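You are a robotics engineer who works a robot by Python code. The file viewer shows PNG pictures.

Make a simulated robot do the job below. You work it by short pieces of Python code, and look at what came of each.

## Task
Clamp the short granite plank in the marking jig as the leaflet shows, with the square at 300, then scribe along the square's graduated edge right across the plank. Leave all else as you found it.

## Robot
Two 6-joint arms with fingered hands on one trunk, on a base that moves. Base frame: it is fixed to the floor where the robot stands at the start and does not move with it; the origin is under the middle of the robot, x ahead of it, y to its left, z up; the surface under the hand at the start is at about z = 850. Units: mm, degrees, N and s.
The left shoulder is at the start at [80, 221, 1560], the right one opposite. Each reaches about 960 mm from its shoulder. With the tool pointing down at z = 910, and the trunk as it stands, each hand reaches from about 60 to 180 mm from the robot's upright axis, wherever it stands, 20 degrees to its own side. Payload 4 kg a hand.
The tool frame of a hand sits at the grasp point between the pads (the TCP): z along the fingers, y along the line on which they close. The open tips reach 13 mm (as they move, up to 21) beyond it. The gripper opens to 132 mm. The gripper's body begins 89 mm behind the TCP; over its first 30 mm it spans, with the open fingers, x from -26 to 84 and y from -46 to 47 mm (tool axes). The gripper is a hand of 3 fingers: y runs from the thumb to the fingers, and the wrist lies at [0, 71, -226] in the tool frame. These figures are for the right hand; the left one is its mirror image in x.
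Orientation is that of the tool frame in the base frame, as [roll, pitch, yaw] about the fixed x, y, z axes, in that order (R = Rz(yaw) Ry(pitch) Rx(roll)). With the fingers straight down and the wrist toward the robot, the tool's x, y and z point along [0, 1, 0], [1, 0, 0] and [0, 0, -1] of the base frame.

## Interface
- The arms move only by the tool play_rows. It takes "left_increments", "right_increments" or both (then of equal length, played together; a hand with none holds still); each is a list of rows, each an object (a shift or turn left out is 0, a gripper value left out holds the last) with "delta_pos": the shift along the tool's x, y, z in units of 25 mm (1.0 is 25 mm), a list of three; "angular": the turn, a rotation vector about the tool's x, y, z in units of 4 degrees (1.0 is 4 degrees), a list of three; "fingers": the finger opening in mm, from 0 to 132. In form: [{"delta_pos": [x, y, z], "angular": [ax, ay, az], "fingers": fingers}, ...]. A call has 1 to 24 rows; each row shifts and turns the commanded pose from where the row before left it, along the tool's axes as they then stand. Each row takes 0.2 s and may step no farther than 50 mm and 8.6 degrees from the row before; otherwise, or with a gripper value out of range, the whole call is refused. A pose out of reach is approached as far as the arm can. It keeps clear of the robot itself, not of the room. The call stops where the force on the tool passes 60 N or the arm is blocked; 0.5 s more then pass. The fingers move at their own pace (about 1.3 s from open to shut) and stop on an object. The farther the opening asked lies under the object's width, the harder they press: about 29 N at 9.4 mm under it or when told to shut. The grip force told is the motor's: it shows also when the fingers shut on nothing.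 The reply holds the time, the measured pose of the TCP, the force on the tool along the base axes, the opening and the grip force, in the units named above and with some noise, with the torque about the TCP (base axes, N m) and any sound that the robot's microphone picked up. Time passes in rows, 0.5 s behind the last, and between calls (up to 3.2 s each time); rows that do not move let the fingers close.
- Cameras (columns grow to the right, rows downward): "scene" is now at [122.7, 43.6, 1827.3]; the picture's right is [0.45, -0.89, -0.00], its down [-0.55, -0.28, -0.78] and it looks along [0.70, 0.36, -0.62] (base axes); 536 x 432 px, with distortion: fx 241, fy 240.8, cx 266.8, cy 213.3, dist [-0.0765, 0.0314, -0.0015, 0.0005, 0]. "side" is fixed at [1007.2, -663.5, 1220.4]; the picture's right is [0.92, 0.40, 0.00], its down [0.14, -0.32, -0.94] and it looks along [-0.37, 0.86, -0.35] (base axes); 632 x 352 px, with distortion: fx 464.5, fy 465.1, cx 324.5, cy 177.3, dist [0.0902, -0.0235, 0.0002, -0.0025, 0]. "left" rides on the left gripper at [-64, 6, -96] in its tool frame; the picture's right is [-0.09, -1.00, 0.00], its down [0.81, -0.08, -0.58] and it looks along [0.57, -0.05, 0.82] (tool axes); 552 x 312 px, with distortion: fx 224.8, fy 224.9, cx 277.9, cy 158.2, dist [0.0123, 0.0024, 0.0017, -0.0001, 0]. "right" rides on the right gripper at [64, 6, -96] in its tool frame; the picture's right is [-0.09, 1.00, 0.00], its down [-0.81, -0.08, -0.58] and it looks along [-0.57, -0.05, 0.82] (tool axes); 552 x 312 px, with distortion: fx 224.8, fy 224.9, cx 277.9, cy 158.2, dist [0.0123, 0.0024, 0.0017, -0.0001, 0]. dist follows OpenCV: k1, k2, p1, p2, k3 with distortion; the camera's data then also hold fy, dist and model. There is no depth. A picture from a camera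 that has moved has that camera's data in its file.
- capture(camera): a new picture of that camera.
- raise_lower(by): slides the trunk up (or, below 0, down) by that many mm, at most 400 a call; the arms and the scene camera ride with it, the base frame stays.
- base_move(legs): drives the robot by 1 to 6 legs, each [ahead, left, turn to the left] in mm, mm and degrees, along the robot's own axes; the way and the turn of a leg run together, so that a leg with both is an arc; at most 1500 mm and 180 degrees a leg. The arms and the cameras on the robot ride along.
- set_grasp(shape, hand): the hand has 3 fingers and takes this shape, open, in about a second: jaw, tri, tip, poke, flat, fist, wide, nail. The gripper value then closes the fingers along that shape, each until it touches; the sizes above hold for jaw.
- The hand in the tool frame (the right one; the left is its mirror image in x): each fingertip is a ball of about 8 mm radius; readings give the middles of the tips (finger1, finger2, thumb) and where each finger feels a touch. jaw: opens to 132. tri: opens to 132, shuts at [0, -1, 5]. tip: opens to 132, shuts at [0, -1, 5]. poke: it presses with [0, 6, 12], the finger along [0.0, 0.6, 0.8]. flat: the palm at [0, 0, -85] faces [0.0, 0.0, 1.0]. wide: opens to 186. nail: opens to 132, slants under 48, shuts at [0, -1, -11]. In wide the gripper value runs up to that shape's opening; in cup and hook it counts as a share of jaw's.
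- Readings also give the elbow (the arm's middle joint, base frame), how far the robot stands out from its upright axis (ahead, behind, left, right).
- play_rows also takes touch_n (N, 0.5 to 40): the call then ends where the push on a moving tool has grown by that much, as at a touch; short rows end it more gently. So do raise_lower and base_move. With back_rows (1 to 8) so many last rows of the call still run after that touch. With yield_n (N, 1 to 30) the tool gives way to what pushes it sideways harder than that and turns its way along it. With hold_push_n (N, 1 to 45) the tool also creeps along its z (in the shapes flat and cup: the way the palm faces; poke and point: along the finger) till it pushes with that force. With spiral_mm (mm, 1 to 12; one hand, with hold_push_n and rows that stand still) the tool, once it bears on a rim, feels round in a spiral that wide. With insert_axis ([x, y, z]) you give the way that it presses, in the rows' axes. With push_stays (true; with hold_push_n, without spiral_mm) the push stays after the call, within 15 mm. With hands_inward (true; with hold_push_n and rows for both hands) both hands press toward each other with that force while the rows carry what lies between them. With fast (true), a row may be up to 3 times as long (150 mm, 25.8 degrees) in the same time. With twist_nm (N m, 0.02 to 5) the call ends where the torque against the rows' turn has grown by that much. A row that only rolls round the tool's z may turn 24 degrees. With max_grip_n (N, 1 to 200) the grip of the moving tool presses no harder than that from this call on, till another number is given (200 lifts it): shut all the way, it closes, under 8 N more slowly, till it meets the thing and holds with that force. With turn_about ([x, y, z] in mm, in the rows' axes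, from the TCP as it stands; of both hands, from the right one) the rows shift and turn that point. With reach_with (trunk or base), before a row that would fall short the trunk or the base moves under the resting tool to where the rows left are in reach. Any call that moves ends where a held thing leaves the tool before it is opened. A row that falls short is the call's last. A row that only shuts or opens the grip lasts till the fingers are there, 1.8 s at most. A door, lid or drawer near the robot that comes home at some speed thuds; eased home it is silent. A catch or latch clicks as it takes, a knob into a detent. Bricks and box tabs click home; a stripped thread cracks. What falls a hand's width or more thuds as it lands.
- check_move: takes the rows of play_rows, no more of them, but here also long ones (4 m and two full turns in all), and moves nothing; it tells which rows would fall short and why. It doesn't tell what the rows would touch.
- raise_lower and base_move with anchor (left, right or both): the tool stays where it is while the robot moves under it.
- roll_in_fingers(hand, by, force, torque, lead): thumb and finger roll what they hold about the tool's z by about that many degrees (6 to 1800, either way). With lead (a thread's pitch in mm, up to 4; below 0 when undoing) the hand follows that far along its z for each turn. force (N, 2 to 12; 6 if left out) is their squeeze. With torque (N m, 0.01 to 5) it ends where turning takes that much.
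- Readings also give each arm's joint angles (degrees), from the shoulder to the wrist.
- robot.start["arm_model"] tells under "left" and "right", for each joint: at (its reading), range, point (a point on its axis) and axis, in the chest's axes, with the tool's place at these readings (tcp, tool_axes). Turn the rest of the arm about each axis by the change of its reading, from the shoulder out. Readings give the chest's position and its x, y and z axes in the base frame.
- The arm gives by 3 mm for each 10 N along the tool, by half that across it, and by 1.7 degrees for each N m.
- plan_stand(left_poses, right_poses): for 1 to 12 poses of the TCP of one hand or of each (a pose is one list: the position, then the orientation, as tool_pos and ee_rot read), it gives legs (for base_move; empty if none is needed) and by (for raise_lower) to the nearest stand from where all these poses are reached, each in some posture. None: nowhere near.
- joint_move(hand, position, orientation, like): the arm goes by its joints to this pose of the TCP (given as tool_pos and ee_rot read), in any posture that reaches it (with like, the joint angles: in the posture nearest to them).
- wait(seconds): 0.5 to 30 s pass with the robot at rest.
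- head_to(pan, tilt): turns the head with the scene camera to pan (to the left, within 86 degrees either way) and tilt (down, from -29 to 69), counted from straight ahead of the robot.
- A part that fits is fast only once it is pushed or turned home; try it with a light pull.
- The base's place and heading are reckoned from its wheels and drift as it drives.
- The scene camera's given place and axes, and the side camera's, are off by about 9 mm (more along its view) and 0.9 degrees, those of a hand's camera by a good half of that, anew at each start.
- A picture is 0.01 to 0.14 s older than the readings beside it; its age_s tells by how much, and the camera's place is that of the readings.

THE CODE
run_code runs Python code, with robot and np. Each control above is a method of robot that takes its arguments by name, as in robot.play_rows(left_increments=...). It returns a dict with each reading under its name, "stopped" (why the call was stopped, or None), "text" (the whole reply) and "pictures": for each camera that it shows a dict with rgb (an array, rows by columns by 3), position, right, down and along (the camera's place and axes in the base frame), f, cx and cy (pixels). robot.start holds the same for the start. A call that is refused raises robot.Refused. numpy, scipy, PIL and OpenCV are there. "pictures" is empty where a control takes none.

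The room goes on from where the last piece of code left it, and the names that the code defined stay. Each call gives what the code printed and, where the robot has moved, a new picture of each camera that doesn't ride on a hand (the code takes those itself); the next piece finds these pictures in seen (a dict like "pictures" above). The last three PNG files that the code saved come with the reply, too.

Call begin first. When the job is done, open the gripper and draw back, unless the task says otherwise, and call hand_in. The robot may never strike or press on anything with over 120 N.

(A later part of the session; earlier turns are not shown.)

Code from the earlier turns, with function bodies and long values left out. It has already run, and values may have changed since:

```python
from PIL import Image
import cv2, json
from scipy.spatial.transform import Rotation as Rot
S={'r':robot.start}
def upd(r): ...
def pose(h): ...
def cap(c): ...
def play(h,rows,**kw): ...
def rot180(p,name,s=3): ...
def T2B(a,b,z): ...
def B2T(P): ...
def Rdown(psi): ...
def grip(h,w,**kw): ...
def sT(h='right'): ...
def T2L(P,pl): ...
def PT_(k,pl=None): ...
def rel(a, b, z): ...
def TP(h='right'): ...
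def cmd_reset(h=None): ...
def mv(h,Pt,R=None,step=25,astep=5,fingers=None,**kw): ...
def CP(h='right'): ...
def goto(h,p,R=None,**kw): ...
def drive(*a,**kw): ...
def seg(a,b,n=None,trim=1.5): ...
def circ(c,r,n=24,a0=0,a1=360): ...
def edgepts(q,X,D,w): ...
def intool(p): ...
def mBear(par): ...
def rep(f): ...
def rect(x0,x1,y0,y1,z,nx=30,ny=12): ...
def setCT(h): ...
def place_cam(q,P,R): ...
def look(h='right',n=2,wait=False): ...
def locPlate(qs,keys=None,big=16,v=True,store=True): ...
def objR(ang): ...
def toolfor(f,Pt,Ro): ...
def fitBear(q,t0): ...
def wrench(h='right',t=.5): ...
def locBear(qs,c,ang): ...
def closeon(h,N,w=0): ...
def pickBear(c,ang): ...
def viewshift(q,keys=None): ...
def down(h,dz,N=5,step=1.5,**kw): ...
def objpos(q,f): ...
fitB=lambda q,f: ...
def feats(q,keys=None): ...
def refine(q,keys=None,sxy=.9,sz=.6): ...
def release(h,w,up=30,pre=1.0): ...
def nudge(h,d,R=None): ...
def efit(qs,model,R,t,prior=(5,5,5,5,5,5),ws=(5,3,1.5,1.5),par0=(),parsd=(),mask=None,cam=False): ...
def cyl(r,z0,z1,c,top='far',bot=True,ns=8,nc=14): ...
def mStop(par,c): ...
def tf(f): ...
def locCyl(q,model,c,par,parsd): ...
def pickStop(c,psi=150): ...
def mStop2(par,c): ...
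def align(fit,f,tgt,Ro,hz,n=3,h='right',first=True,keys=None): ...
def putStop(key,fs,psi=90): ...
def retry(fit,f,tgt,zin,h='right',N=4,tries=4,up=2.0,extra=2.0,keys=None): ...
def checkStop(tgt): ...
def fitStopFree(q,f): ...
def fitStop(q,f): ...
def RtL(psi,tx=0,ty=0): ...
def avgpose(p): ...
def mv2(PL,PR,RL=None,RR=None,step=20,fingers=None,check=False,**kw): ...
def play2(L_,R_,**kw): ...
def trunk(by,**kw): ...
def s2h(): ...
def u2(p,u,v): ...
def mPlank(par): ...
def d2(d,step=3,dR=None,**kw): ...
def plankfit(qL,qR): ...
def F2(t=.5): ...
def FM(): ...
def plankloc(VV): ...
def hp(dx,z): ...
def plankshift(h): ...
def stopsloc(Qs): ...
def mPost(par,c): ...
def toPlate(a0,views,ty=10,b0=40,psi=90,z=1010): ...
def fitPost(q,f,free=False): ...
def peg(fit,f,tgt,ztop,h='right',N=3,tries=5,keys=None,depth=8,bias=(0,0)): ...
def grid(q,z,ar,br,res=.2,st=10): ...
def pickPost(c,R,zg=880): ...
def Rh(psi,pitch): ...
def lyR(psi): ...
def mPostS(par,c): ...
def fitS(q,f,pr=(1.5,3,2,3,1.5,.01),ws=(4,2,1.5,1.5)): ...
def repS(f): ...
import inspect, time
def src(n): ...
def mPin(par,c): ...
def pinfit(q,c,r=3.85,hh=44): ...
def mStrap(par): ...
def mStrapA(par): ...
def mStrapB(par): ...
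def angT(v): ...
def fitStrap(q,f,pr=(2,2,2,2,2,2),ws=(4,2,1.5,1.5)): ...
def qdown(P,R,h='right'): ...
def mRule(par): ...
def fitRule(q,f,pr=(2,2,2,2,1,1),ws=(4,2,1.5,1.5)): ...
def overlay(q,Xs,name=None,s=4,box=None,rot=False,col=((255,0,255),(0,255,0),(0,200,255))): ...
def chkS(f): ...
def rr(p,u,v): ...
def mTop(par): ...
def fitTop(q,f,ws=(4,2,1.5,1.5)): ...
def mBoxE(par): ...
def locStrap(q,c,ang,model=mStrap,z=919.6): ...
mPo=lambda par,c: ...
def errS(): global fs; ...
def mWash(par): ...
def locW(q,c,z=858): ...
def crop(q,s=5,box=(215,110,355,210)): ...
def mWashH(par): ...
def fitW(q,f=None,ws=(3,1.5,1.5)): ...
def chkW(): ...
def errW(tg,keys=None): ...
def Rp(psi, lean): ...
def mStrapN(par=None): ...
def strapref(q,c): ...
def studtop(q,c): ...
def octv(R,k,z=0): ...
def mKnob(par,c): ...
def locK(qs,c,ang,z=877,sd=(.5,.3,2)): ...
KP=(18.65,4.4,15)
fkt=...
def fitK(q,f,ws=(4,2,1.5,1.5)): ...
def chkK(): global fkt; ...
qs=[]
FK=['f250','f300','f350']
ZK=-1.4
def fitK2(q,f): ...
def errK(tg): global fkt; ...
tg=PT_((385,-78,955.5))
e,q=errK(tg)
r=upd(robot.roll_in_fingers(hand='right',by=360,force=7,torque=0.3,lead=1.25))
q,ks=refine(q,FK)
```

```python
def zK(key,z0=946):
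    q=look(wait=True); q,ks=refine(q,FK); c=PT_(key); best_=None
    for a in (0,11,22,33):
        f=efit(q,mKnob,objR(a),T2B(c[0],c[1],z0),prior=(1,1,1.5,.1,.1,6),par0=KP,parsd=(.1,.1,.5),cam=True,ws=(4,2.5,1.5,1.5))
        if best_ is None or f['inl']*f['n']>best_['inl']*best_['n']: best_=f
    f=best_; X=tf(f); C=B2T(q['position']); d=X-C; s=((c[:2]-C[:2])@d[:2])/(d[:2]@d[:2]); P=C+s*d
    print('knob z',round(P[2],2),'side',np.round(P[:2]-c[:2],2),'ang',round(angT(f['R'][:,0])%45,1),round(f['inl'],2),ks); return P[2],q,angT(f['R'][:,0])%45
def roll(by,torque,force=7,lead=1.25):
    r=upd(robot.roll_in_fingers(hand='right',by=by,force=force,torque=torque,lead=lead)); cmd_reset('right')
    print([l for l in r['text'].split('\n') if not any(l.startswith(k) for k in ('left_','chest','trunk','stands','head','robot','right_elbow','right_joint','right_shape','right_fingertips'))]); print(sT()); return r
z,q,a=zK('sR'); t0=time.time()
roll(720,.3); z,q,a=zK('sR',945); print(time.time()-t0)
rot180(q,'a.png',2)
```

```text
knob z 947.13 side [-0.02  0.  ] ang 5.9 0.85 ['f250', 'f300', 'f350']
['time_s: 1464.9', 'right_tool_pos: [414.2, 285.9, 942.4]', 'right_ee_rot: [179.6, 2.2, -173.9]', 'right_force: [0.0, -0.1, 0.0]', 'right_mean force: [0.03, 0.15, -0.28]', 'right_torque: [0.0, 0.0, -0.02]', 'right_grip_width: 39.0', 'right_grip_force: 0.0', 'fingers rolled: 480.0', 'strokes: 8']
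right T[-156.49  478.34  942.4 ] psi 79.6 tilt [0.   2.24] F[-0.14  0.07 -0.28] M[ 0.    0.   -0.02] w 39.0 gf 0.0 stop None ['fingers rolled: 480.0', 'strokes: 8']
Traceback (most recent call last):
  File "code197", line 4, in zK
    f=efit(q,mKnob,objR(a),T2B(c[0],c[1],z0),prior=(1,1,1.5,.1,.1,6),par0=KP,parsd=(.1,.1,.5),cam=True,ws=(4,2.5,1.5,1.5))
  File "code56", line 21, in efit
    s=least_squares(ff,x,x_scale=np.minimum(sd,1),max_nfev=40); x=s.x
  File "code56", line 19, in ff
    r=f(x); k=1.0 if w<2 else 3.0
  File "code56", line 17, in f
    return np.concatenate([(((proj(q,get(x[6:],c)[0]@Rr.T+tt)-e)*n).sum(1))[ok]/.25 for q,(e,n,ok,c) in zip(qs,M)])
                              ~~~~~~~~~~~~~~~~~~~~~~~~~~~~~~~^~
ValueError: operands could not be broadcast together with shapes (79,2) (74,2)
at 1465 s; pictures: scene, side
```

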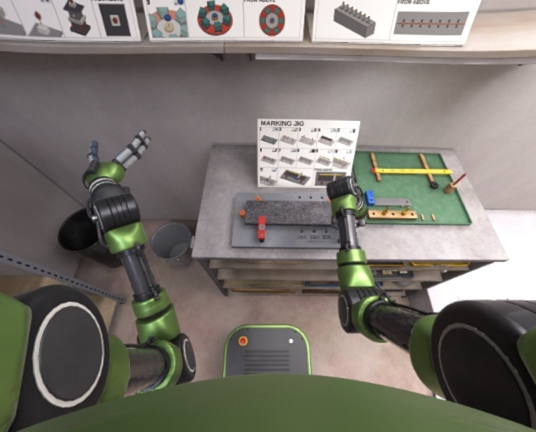

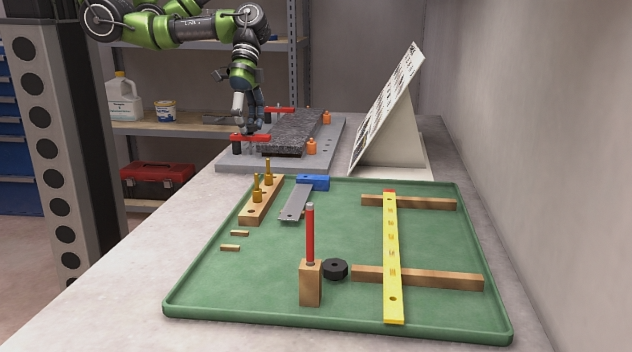

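```python
def mKnob(par,c):
    R,r,hh=par; E=[circ((0,0,0),r,24)]
    for k in range(8):
        n=np.array([np.cos(np.radians(45*k+45)),np.sin(np.radians(45*k+45))]); 
        E.append(seg(octv(R,k),octv(R,k+1),5))
        if n@c[:2]>43.5: E.append(seg(octv(R,k,-hh),octv(R,k+1,-hh),5))
    return E
print(S['r']['text'][-400:])
grip('right',46); c=PT_('sR')
mv('right',(c[0],c[1],TP()[2]),Rdown(95),step=3,astep=4)
z,q,a=zK('sR',945); rot180(q,'a.png',2)
```

```text
-29.1, 3.7]]
right_joint angles: [0.5, 10.3, 0.0, 85.6, -39.8, -99.6, -84.1]
right_elbow: [66.0, 255.2, 1169.6]
trunk travel left (down, up): [-786.0, 54.0]
robot x, y, heading: [-173.1, 411.4, 17.5]
stands out: [598.0, 290.0, 484.0, 363.0]
chest position: [-171.8, 411.6, 1533.0]
chest axes: [[0.9546, 0.2978, -0.0019], [-0.2978, 0.9546, -0.0002], [0.0018, 0.0007, 1.0]]
head pan, tilt: [0.0, 60.0]
knob z 945.84 side [0.12 0.  ] ang 29.4 0.85 ['f250', 'f300']
at 1468 s; pictures: scene, side, a.png
```

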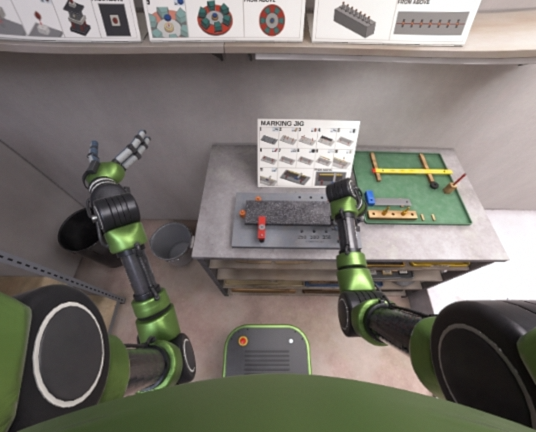

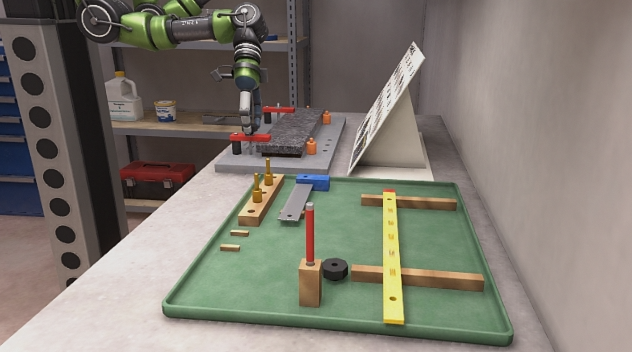

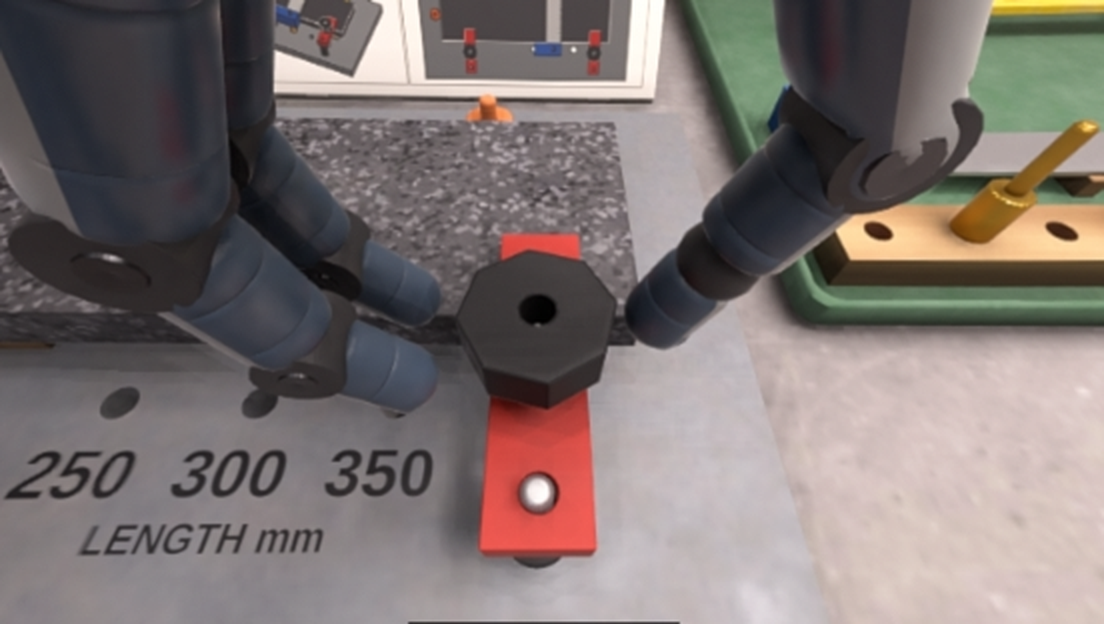

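```python
def stroke(key,z,a,deg=90,N=14,tw=.25,step=7.5,psimax=150):
    c=PT_(key); psi=a+90
    while psi+45<=psimax: psi+=45
    while psi>psimax: psi-=45
    grip('right',48)
    R=Rdown(psi); P=B2T(T2B(c[0],c[1],z-2.5)-R@[0,.5,0]); mv('right',P,R,astep=8)
    q=look(); q,ks=refine(q,FK); e=B2T(q['tp'])-P
    if np.linalg.norm(e[:2])>1.2: nudge('right',-e*.8)
    grip('right',38); grip('right',0,max_grip_n=N); upd(robot.wait(seconds=.5))
    n=int(np.ceil(deg/step)); rows=[{'angular':[0,0,deg/n/4]}]*n
    r=play('right',rows,twist_nm=tw); cmd_reset('right')
    y=B2T(pose('right')[1][:,1]); p1=np.degrees(np.arctan2(-y[0],y[1]))
    print(f'psi {psi:.0f}->{p1:.0f} F',B2T(r['right_force']),'M',B2T(r['right_torque']),'w',r['right_grip_width'],r['stopped'],[l for l in r['text'].split('\n') if 'sound' in l.lower()])
    return r,psi-p1
for i in range(4):
    r,d=stroke('sR',z,a); grip('right',48)
    z,q,a=zK('sR',z)
    if r['stopped']: break
rot180(q,'a.png',2)
```

```text
!! ['right hand out of reach, approached as far as the arm can: row 10 (row 10: joint 5 at its end (1 is at the shoulder); short by 2.0 mm and 8.0 degrees)']
psi 119->52 F [-0.87 -2.24  0.8 ] M [0.01 0.02 0.03] w 29.3 None []
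knob z 945.43 side [ 0.02 -0.01] ang 8.2 0.88 ['f350']
psi 143->53 F [ 2.27 -0.78  0.4 ] M [0.01 0.03 0.02] w 29.8 None []
knob z 944.83 side [-0.19  0.16] ang 9.6 0.86 ['f350']
psi 145->54 F [ 2.73 -1.33 -0.8 ] M [ 0.02 -0.01  0.02] w 29.7 None []
knob z 944.24 side [-0.21  0.17] ang 8.9 0.92 ['f350']
psi 144->54 F [ 1.2  -1.92  1.5 ] M [-0.07 -0.03  0.02] w 29.1 None []
knob z 944.62 side [-0.02  0.02] ang 11.0 0.93 ['f350']
at 1510 s; pictures: scene, side, a.png
```

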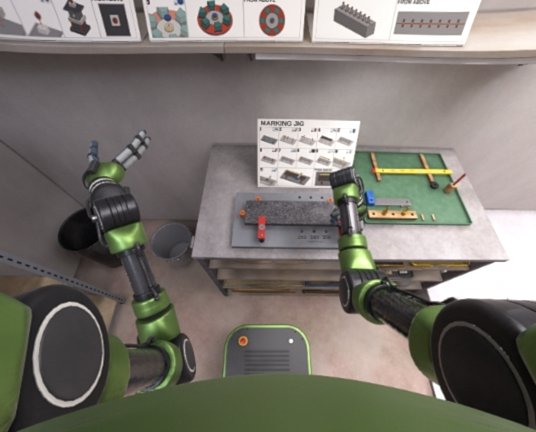

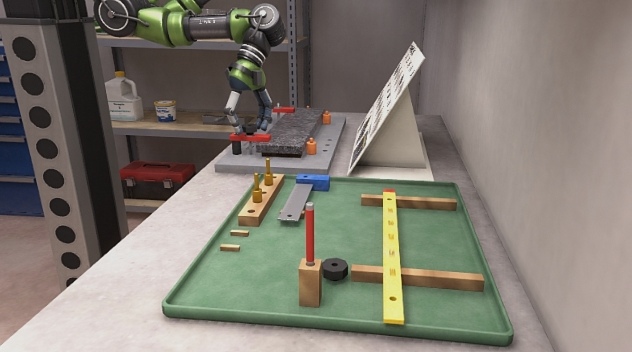

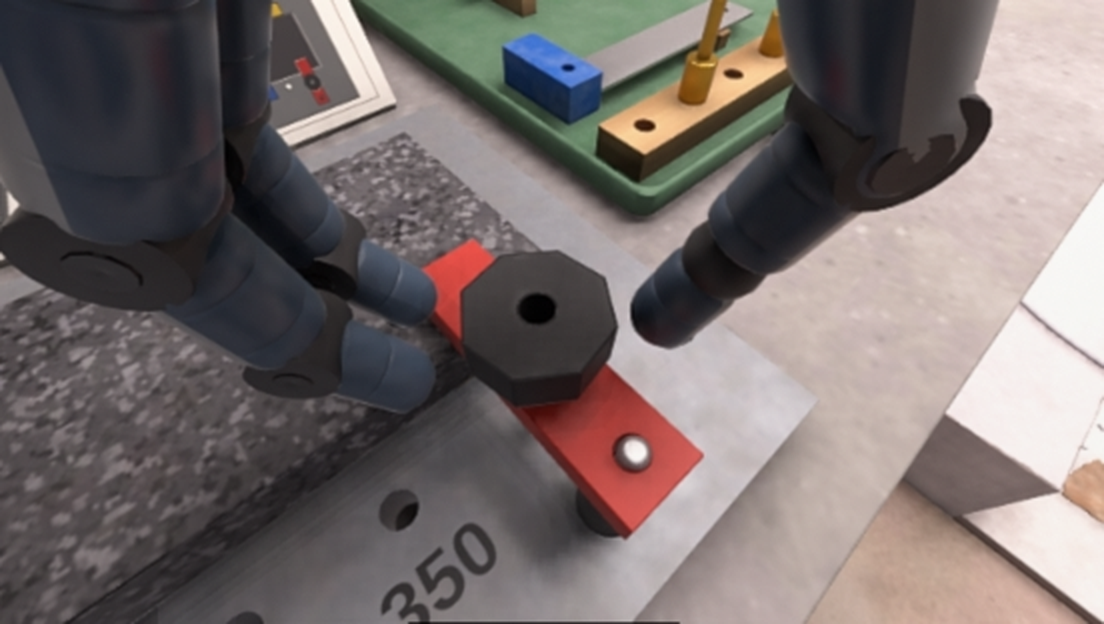

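```python
for i in range(6):
    r,d=stroke('sR',z,a,psimax=152,deg=88)
    if r['stopped']: break
    grip('right',48); z,q,a=zK('sR',z)
q=look(); rot180(q,'a.png',2); print(sT())
```

```text
psi 146->58 F [4.14 2.01 0.2 ] M [0.02 0.   0.01] w 29.3 None []
knob z 943.95 side [-0.1   0.08] ang 14.7 0.88 ['f350']
psi 150->62 F [-2.13 -0.52  0.  ] M [0.01 0.02 0.04] w 31.0 None []
knob z 944.19 side [ 0.12 -0.07] ang 17.6 0.82 ['f300', 'f350']
!! ['right hand out of reach, approached as far as the arm can: row 9 (row 9: joint 5 at its end (1 is at the shoulder); short by 1.0 mm and 7.0 degrees)']
psi 108->51 F [ 3.38 -1.63  2.2 ] M [-0.   -0.05  0.1 ] w 28.9 None []
knob z 943.94 side [ 0.05 -0.05] ang 7.8 0.9 ['f350']
psi 143->56 F [ 4.79  1.4  -0.6 ] M [0.03 0.03 0.23] w 29.8 stopped in row 12 (right hand): the torque grew by the amount asked; the commanded pose is now the measured one []
right T[-156.63  480.68  940.  ] psi 55.7 tilt [0.64 0.05] F[ 4.79  1.4  -0.6 ] M[0.03 0.03 0.23] w 29.8 gf 13.7 stop stopped in row 12 (right hand): the torque grew by the amount asked; the commanded pose is now the measured one ['right_touch: [[11.1, 17.1, 5.1], [-7.6, 14.6, 4.8], [0.8, -17.0, 3.2]]', 'stopped in row 12 (right hand): the torque grew by the amount asked; the commanded pose is now the measured one']
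at 1553 s; pictures: scene, side, a.png
```

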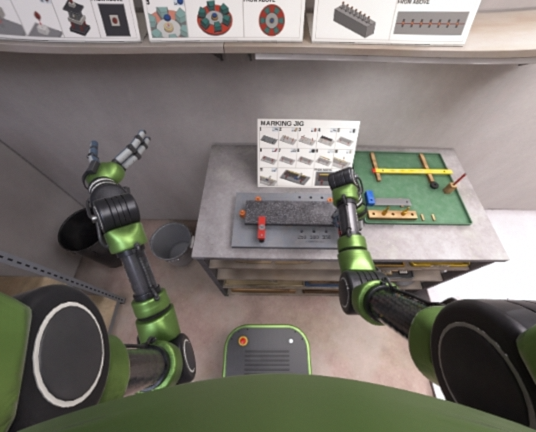

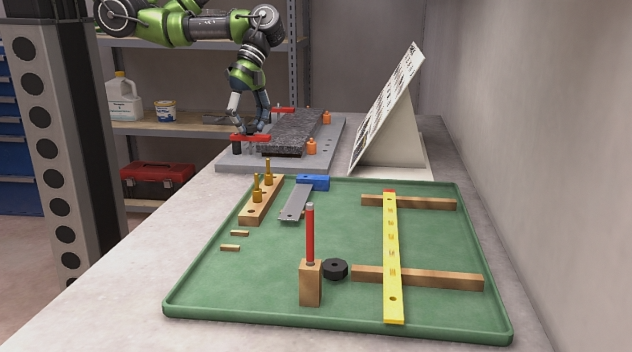

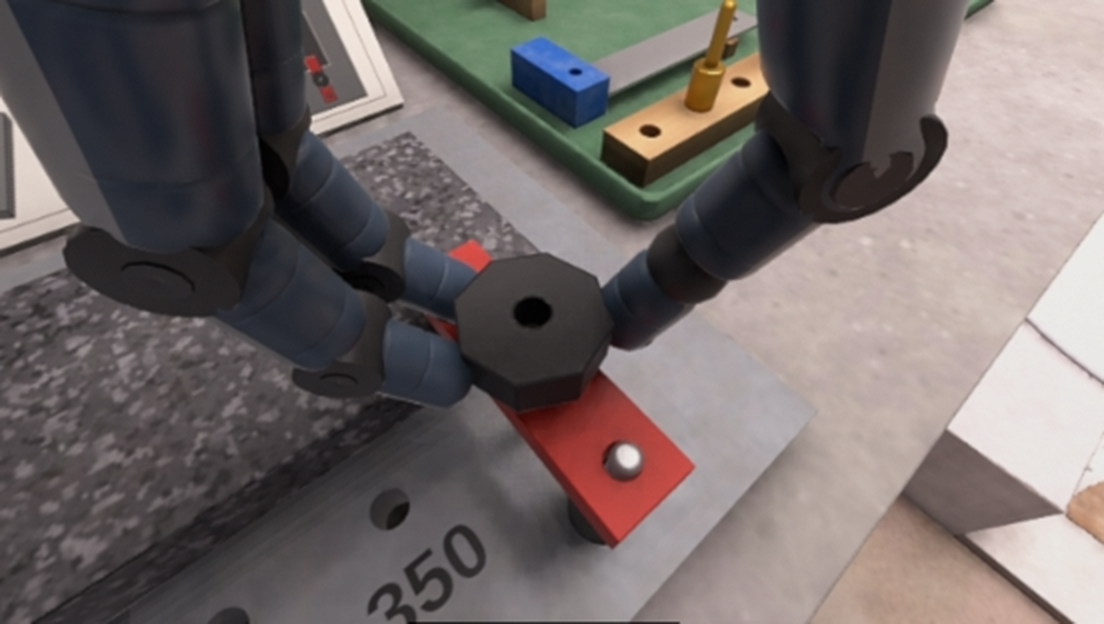

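```python
grip('right',48); z,q,a=zK('sR',943.5)
def kang(key,a0,z):
    q=look(); c=PT_(key); f=efit(q,mKnob,objR(a0),T2B(c[0],c[1],z),prior=(1.5,1.5,.5,.1,.1,6),par0=KP,parsd=(.1,.1,.5),cam=True,ws=(4,2.5,1.5,1.5)); return angT(f['R'][:,0]),q
def tighten(key,z,a,N=25,Mmax=.6,nmax=10,dstep=5):
    c=PT_(key); psi=a+90
    while psi+45<=145: psi+=45
    grip('right',48); R=Rdown(psi); P=B2T(T2B(c[0],c[1],z-2.5)-R@[0,.5,0]); mv('right',P,R,astep=8)
    q=look(); q,ks=refine(q,FK); e=B2T(q['tp'])-P
    if np.linalg.norm(e[:2])>1.0: nudge('right',-e*.8)
    grip('right',38); grip('right',0,max_grip_n=N); upd(robot.wait(seconds=1)); ak=a
    for i in range(nmax):
        r=play('right',[{'angular':[0,0,dstep/8]}]*2+[{}]*3); M=B2T(r['right_torque'])
        ak,q=kang(key,ak-2,z); y=B2T(pose('right')[1][:,1])
        print(f"hand {psi-np.degrees(np.arctan2(-y[0],y[1])):.1f} knob {a-ak:.1f} M {M} F {B2T(r['right_force'])} gf {r['right_grip_force']} w {r['right_grip_width']}",[l for l in r['text'].split('\n') if 'sound' in l.lower()])
        if M[2]>Mmax: break
    cmd_reset('right'); return q
q=tighten('sR',z,a,Mmax=.5,nmax=8); rot180(q,'a.png',2)
```

```text
knob z 943.44 side [-0.08  0.06] ang 18.7 0.92 ['f350']
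hand 4.3 knob 3.0 M [-0.03  0.03  0.23] F [ 0.83 -1.08 -3.4 ] gf 25.2 w 29.1 []
hand 9.2 knob 8.2 M [0.   0.04 0.28] F [ 3.06 -0.59  0.  ] gf 25.7 w 29.1 []
hand 14.4 knob 12.9 M [-0.01  0.03  0.26] F [ 3.75 -2.47  0.  ] gf 25.3 w 29.2 []
hand 19.3 knob 17.2 M [-0.04  0.04  0.29] F [ 2.46 -3.65  0.4 ] gf 24.3 w 28.9 []
hand 24.5 knob 22.0 M [-0.05  0.01  0.33] F [ 1.15 -3.16  1.  ] gf 24.8 w 29.0 []
hand 29.3 knob 27.3 M [-0.03 -0.02  0.35] F [ 2.7  -1.11  0.2 ] gf 25.3 w 29.0 []
hand 34.3 knob 31.5 M [-0.04 -0.02  0.34] F [ 3.38 -1.63 -0.4 ] gf 25.2 w 29.0 []
hand 39.1 knob 36.6 M [-0.03  0.04  0.39] F [ 1.05 -3.13  0.1 ] gf 24.6 w 29.1 []
at 1570 s; pictures: scene, side, a.png
```

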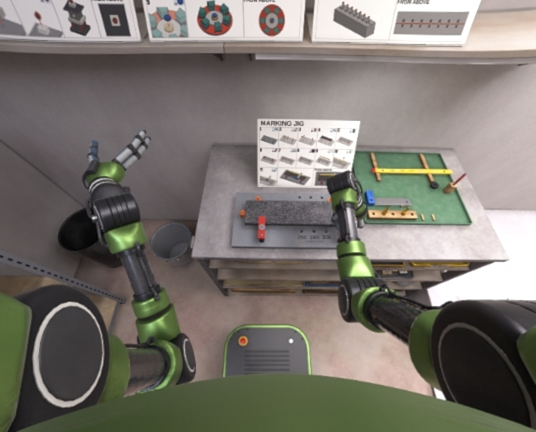

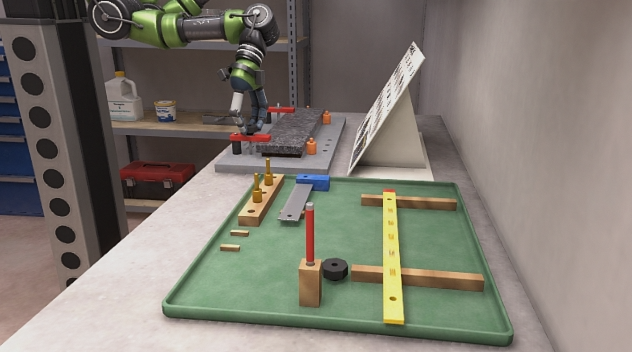

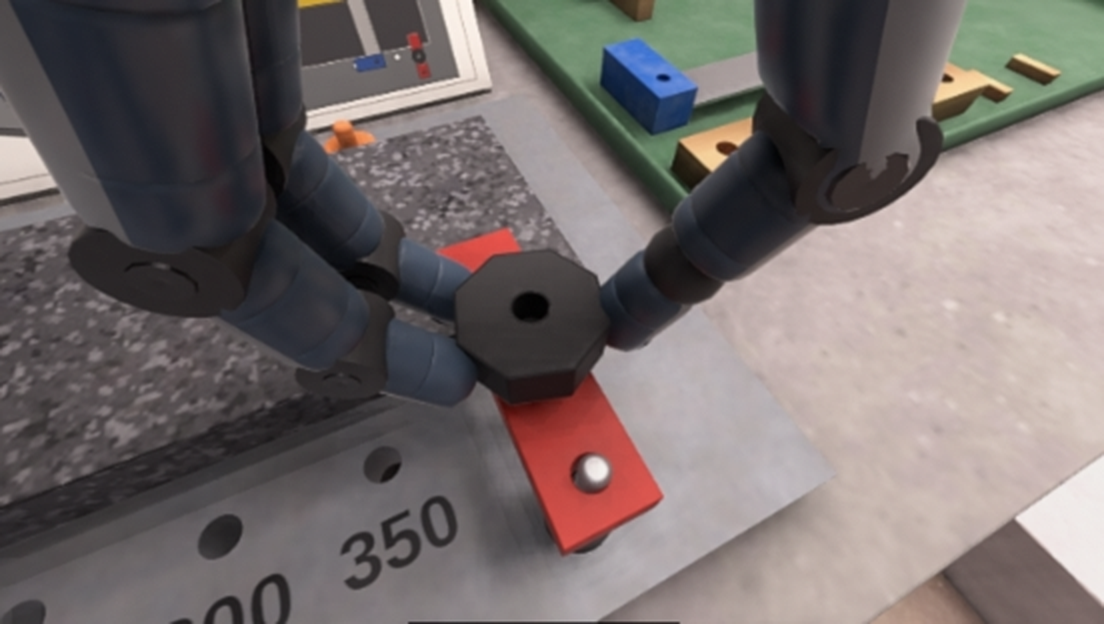

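```python
grip('right',48); z,q,a=zK('sR',943.3)
q=tighten('sR',z,a,N=29,Mmax=.68,nmax=10,dstep=7.5); rot180(q,'a.png',2)
```

```text
knob z 943.47 side [ 0.13 -0.06] ang 28.1 0.89 ['f300', 'f350']
hand 7.0 knob 2.9 M [-0.07  0.09  0.43] F [0.76 0.09 0.1 ] gf 29.5 w 30.8 []
hand 14.6 knob 9.7 M [-0.03  0.08  0.43] F [ 0.77 -1.27 -0.5 ] gf 28.8 w 30.8 []
hand 22.1 knob 16.6 M [-0.05  0.09  0.46] F [2.53 0.09 0.2 ] gf 29.2 w 30.5 []
hand 29.3 knob 23.1 M [-0.    0.02  0.49] F [3.75 2.44 0.8 ] gf 29.2 w 30.4 []
hand 36.7 knob 28.9 M [-0.03  0.02  0.52] F [ 3.97 -0.34  0.7 ] gf 28.9 w 30.4 []
hand 44.3 knob 35.6 M [0.   0.01 0.52] F [3.46 1.48 0.8 ] gf 28.7 w 30.1 []
hand 51.6 knob 38.3 M [-0.   -0.01  0.6 ] F [ 5.29  1.67 -0.4 ] gf 29.0 w 30.2 []
hand 58.4 knob 39.0 M [-0.01 -0.02  0.94] F [ 7.24  4.74 -0.1 ] gf 29.0 w 30.2 []
at 1586 s; pictures: scene, side, a.png
```

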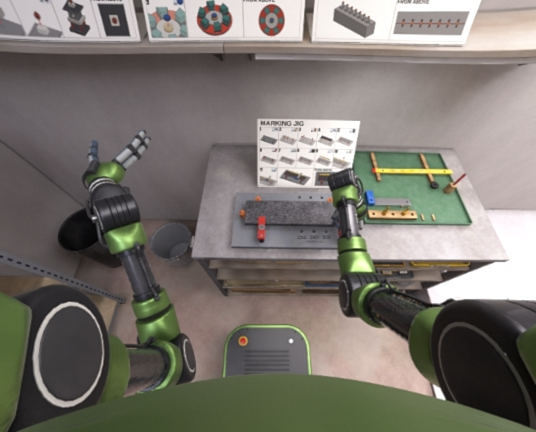

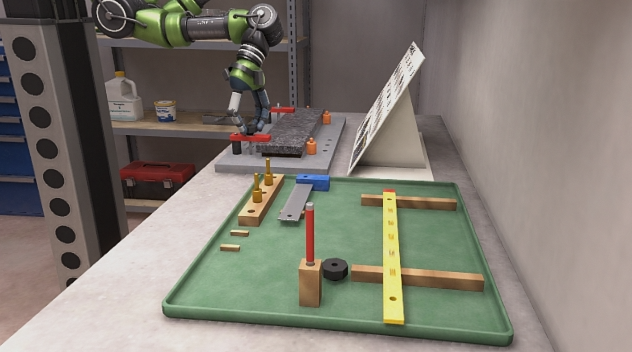

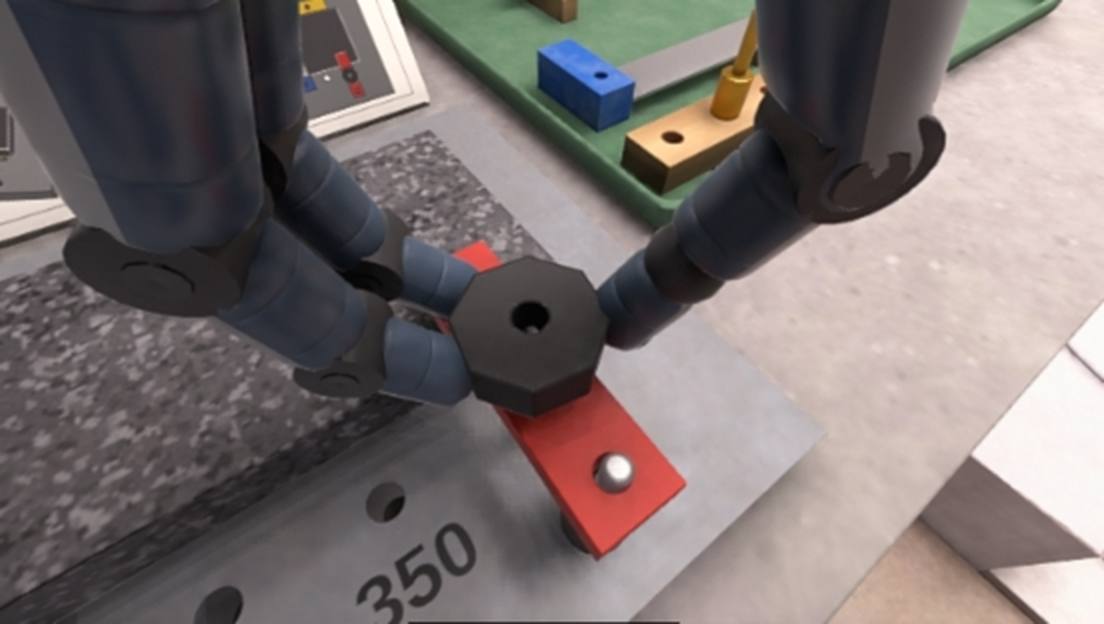

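```python
play('right',[{'angular':[0,0,-1.5]}]); grip('right',48); cmd_reset('right'); z,q,a=zK('sR',943.3)
down('right',-50,N=0,step=12)
goto('right',rel(300,530,1030),Rdown(100),zmin=965)
drive(30,45)
goto('right',T2B(300,680,1030),Rdown(110),zmin=1000)
trunk(1450-S['r']['chest position'][2],anchor='right')
goto('right',T2B(290,720,1010),Rdown(110),zmin=990); k2a=look(n=3,wait=True); print(sT())
rot180(k2a,'a.png',2); Image.fromarray(np.hstack([grid(k2a,877.5,(280,450),(640,820),.25),grid(k2a,912,(280,450),(640,820),.25)])).save('b.png')
```

```text
knob z 943.35 side [-0.01  0.01] ang 35.6 0.88 ['f300', 'f350']
base [34.4 41.8 -0.7] None []
trunk 1450.8 None []
right T[ 290.32  721.66 1012.4 ] psi 110.1 tilt [0. 0.] F[ 0.23 -0.28  0.  ] M[-0.01 -0.03  0.02] w 48.3 gf 0.2 stop None []
at 1602 s; pictures: scene, side, a.png, b.png
```

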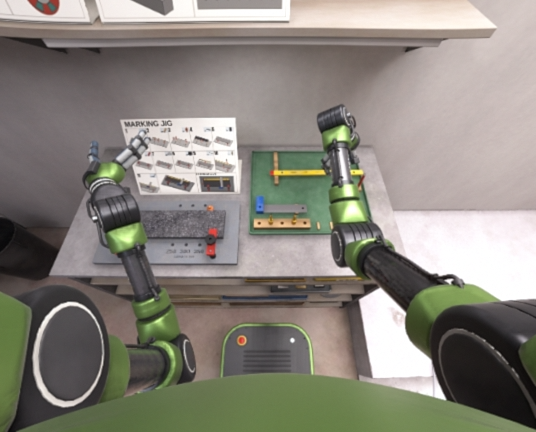

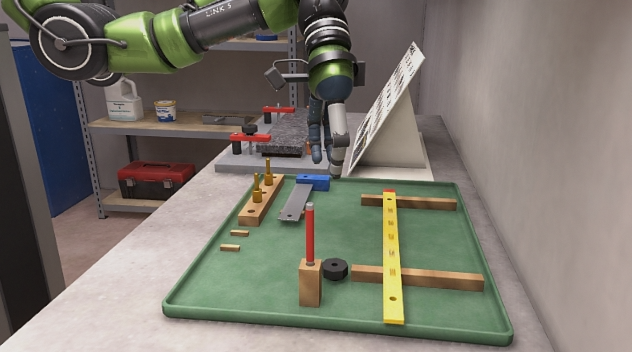

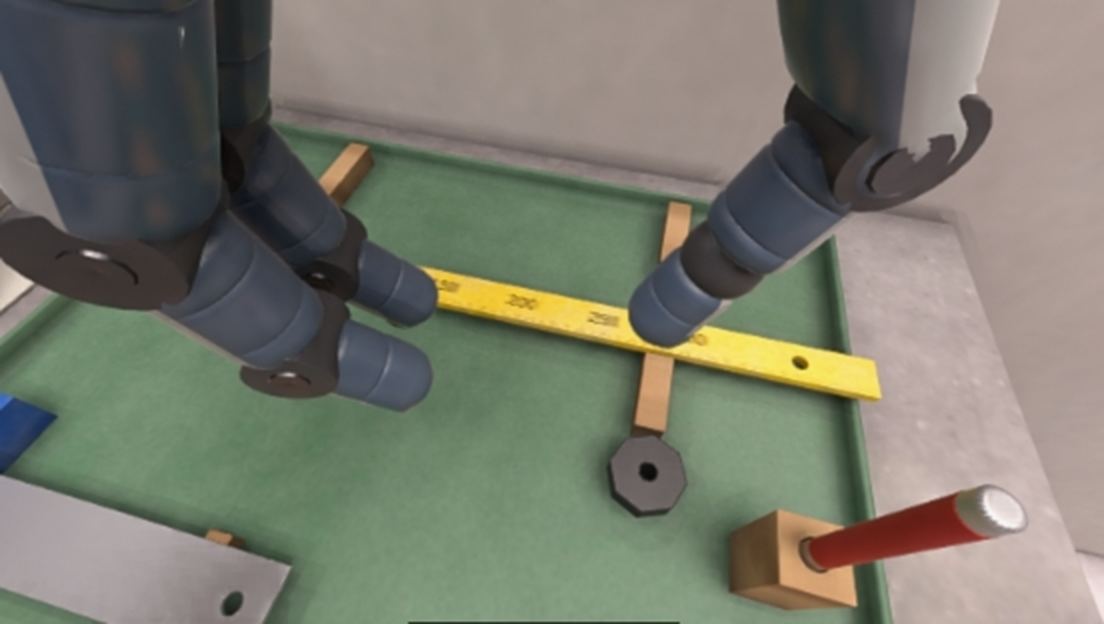

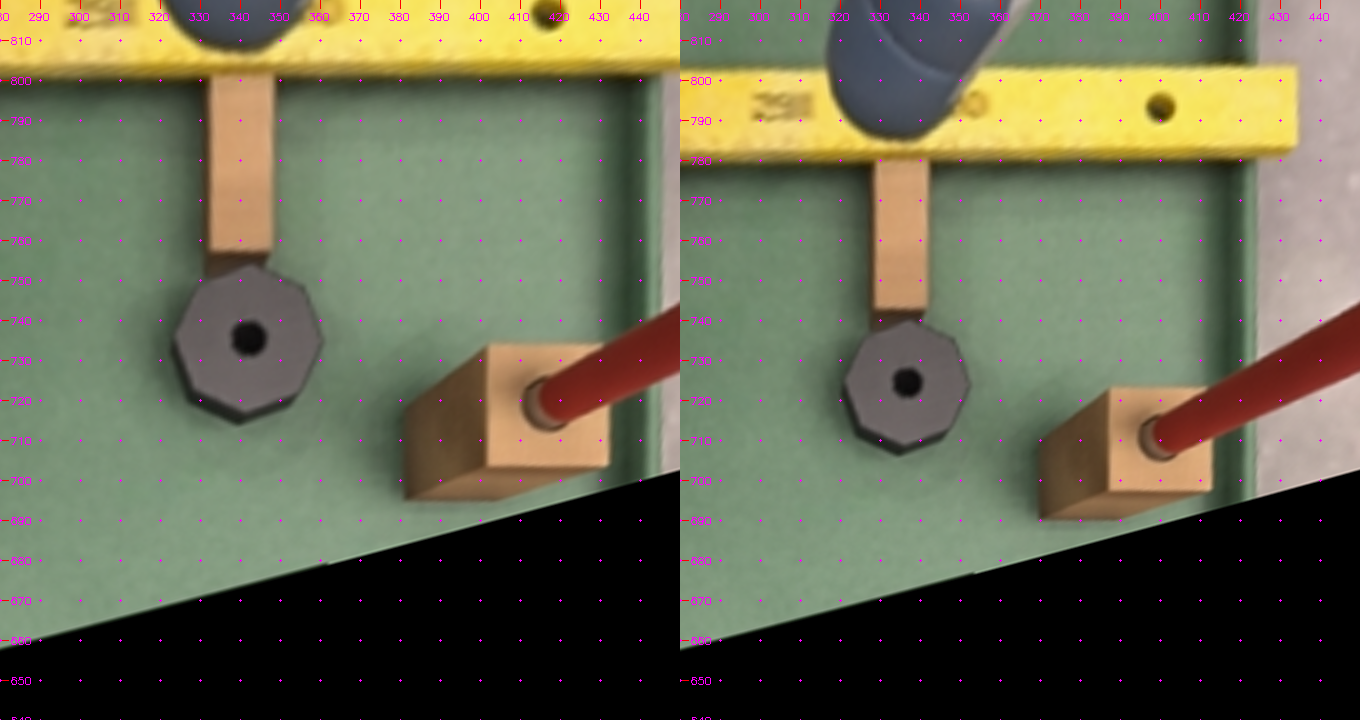

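```python
fk_=locK(k2a,(342,735.5),20.5,z=877.5,sd=(.1,.1,1))
psi=angT(fk_['R'][:,0])+90; c=tf(fk_)
grip('right',46)
mv('right',(c[0]-25,c[1],925),Rdown(psi),step=12,touch_n=3); print(sT())
mv('right',(c[0],c[1],903),step=5,touch_n=2.5); k2b=look(n=3,wait=True); print(sT())
fk_=locK([k2a,k2b],c,psi-90,z=877.5,sd=(.1,.1,1)); fk_=locK(k2b,c,psi-90,z=877.5,sd=(.1,.1,1))
rot180(k2b,'a.png',2); Image.fromarray(cv2.resize(cap('side')['rgb'][80:320,220:440],None,fx=4,fy=4,interpolation=cv2.INTER_CUBIC)).save('b.png')
```

```text
knob [342.17 735.4  877.78] 20.42597272509713 [18.68  4.33 14.65] 0.14 0.9
right T[317.75 733.98 921.6 ] psi 110.1 tilt [0. 0.] F[ 0.48 -0.14 -0.1 ] M[-0.01  0.    0.02] w 46.5 gf 0.0 stop None []
right T[343.15 736.99 902.2 ] psi 110.1 tilt [0. 0.] F[ 0.1  -0.12  0.04] M[0.   0.   0.03] w 46.5 gf 0.1 stop None []
knob [342.12 734.93 877.98] 20.043359781535084 [18.68  4.32 14.79] 0.29 0.73
knob [341.77 735.03 877.22] 20.241513072744173 [18.64  4.44 14.73] 0.2 0.82
at 1610 s; pictures: scene, side, a.png, b.png
```

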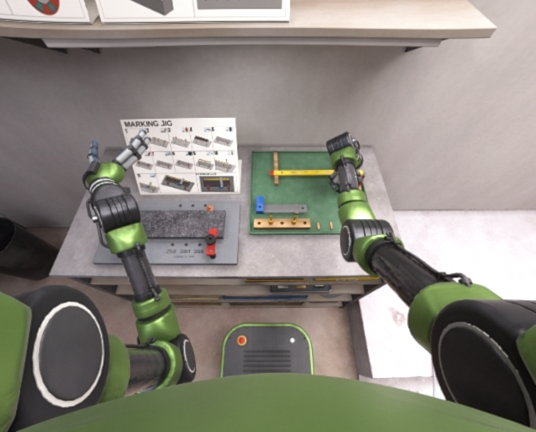

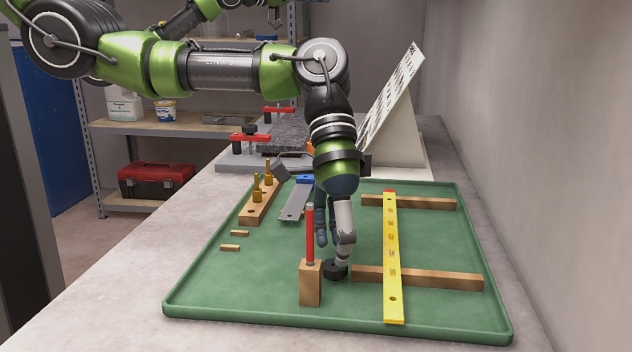

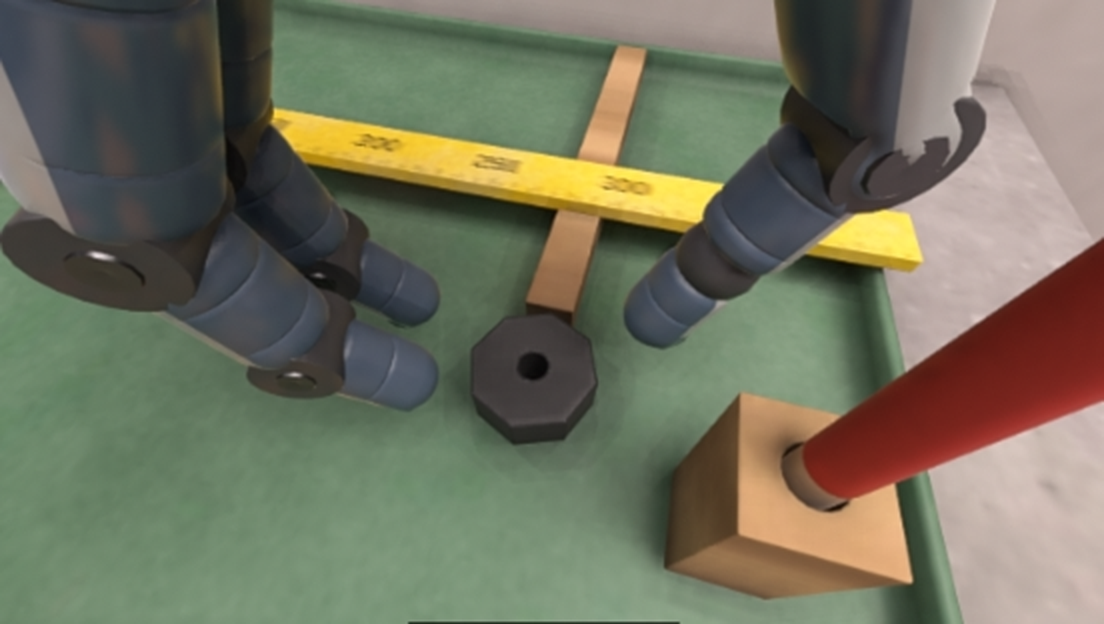

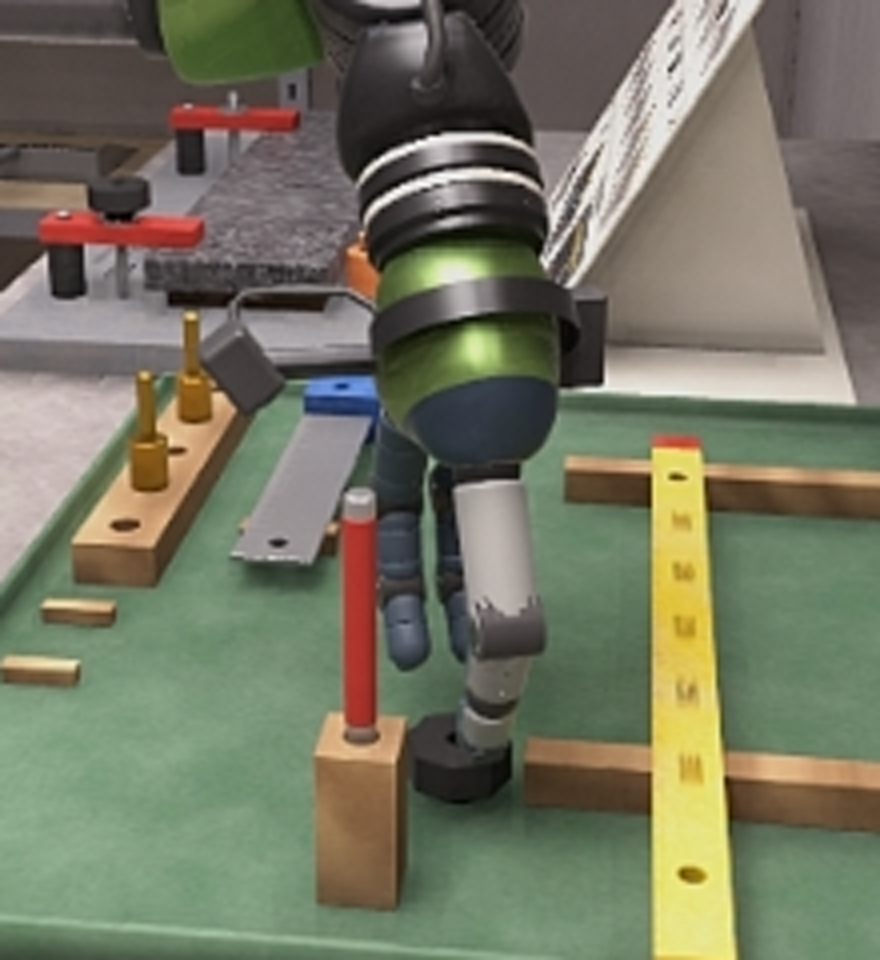

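```python
c=tf(fk_)
r=mv('right',(c[0],c[1],874.8),step=2.5,touch_n=2.5); print(sT())
grip('right',38); closeon('right',12); print(S['r']['right_fingertips'])
q=look(); fkt=dict(R=q['tR'].T@fk_['R'],t=q['tR'].T@(fk_['t']-q['tp'])); print(fkt['t']); fkt=fitK(q,fkt,(7,4,2,1.5,1.5)); rep(fkt); ZK=(fkt['t'][2]+B2T(q['tp'])[2]-877.6)/2; print(ZK)
down('right',-12,N=0,step=3); chkK()
mv('right',(285,725,915),step=8); chkK()
mv('right',(270,680,965),Rdown(95),step=12); q=chkK(); rot180(q,'a.png',2)
```

```text
right T[342.06 733.66 873.5 ] psi 110.1 tilt [0. 0.] F[ 0.25  0.13 -0.7 ] M[0.   0.01 0.05] w 46.5 gf 0.1 stop None []
right T[341.96 733.69 873.4 ] psi 110.1 tilt [-0.07  0.19] F[ 0.05 -0.04 -0.04] M[-0.01  0.04 -0.01] w 28.8 gf 12.1 stop None ['right_touch: [[8.4, 17.9, 4.7], [-7.7, 18.8, 4.9], [-0.1, -16.4, 3.4]]']
[[12.6, 21.7, 6.1], [-11.8, 22.5, 5.0], [0.2, -21.3, 4.4]]
[-0.96 -0.56 -3.82]
t [-0.57  1.67 -3.44] rpy [  0.31   0.15 -90.39] par [18.63  4.42 14.84] med 0.19 inl 0.70 n 74 sd [0.04 0.31 0.43 0.21 0.21 0.38]
-3.8217190370755816
t [-0.49  1.72 -3.54] rpy [  0.3    0.28 -90.59] par [18.65  4.42 14.59] med 0.22 inl 0.73 n 74 sd [0.04 0.31 0.43 0.21 0.21 0.38]
  w 28.8 [342.51 735.2  886.6 ]
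t [-0.45  0.59 -3.45] rpy [  0.1    0.17 -89.83] par [18.64  4.42 14.79] med 0.16 inl 0.73 n 74 sd [0.04 0.31 0.43 0.2  0.21 0.37]
  w 27.6 [284.92 724.2  916.8 ]
t [-0.49  0.54 -3.5 ] rpy [  0.15   0.32 -89.37] par [18.65  4.43 14.96] med 0.16 inl 0.80 n 74 sd [0.04 0.31 0.43 0.2  0.21 0.37]
  w 27.6 [270.91 680.79 964.2 ]
at 1621 s; pictures: scene, side, a.png
```

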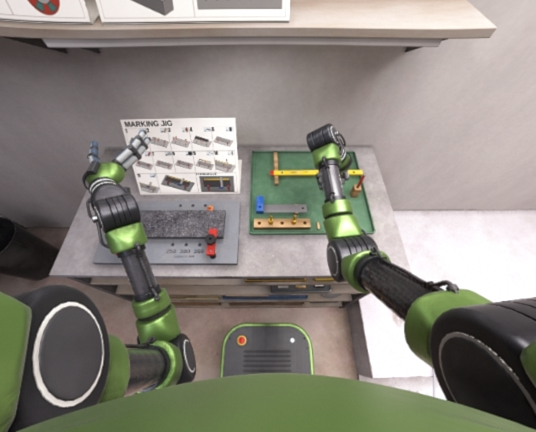

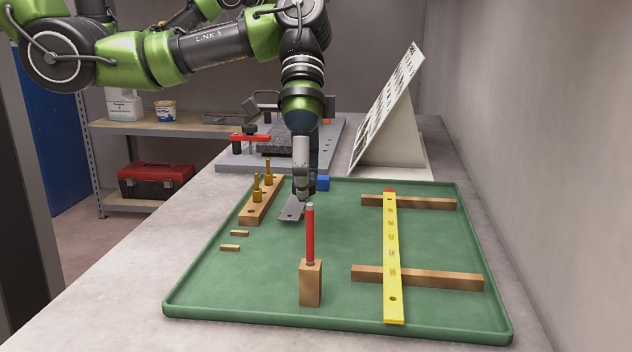

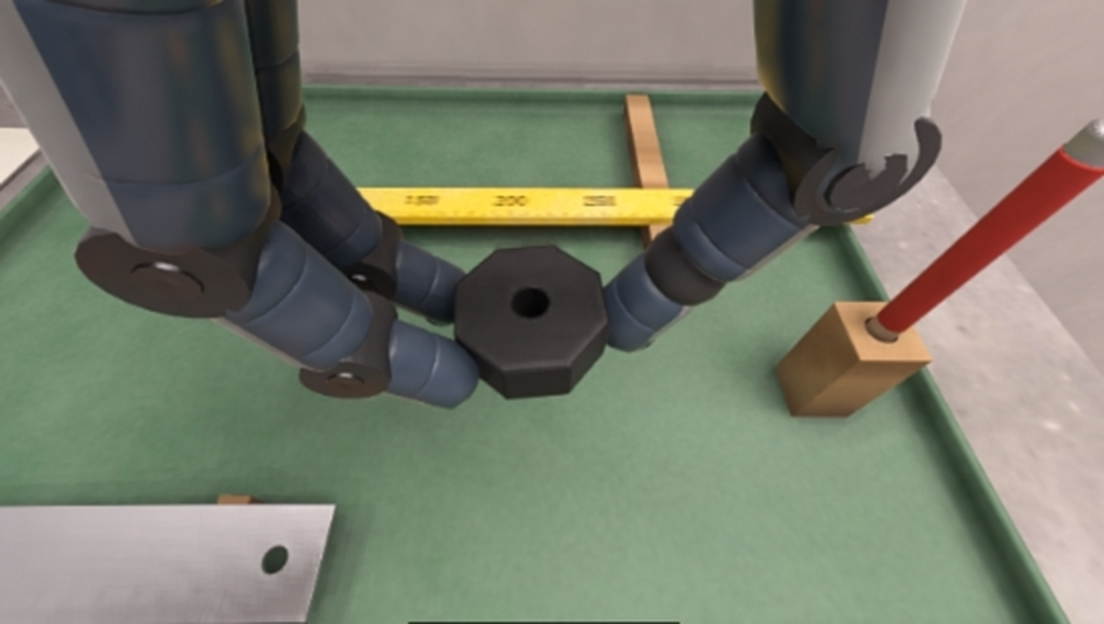

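```python
ZK=-3.65
goto('right',rel(290,555,978),Rdown(92),zmin=940); chkK()
trunk(1535-S['r']['chest position'][2],anchor='right'); chkK()
drive(-500,0); chkK()
mv('right',(CP()[0],560,965),step=8)
drive(-715,-60); chkK()
qs=[]
for a,b in [(-385,505),(-440,490)]:
    mv('right',(a,b,972),Rdown(90),step=10); qs.append(look(wait=True))
locPlate(qs,keys=FK+['sL']); q=chkK(); rot180(q,'a.png',2)
c0=PT_('sL')
for qq in qs:
    q_,ks=refine(qq,FK); b_,f2=studtop(q_,c0); print(b_-c0,f2['inl'])
```

```text
t [-0.59  0.5  -3.43] rpy [  0.18   0.15 -90.09] par [18.63  4.45 15.05] med 0.20 inl 0.76 n 74 sd [0.04 0.31 0.43 0.2  0.21 0.37]
  w 27.6 [324.16 597.54 981.  ]
trunk 1533.4 None ['right_touch: [[8.2, 17.0, 5.7], [-8.1, 18.4, 5.5], [0.2, -17.0, 4.7]]']
t [-0.62  0.5  -3.42] rpy [  0.16   0.27 -89.52] par [18.65  4.39 14.97] med 0.20 inl 0.78 n 74 sd [0.04 0.31 0.43 0.2  0.21 0.4 ]
  w 27.6 [324.34 597.8  981.  ]
base [-495.4    3.1   -0.8] None []
t [-0.12  0.45 -3.96] rpy [ -0.01   0.32 -89.83] par [18.71  4.28 14.22] med 0.13 inl 0.84 n 74 sd [0.03 0.31 0.42 0.2  0.2  0.38]
  w 27.6 [-206.27  557.44  979.3 ]
base [-713.1  -62.5   -0.1] None []
t [-0.21  0.37 -3.91] rpy [  0.12   0.2  -89.94] par [18.65  4.39 14.45] med 0.15 inl 0.80 n 74 sd [0.03 0.31 0.43 0.2  0.21 0.41]
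  w 27.6 [-432.3  500.7  967. ]
 view 0 ['f250', 'f300', 'f350'] mean [0.05 0.66] sd [0.03 0.21]
 view 1 ['f250', 'f300', 'f350', 'sL'] mean [-0.01 -0.45] sd [0.28 0.29]
plate [-542.9   556.09   -0.22] change [ 0.48 -2.14 -0.11]
t [-0.32  0.38 -3.72] rpy [  0.12   0.24 -89.56] par [18.67  4.29 13.98] med 0.12 inl 0.84 n 74 sd [0.03 0.31 0.42 0.19 0.2  0.38]
  w 27.6 [-440.41  490.9   971.4 ]
[ 0.   -0.69 -0.41] 0.6944444444444444
[-0.56  0.14 -0.4 ] 0.8055555555555556
at 1636 s; pictures: scene, side, a.png
```

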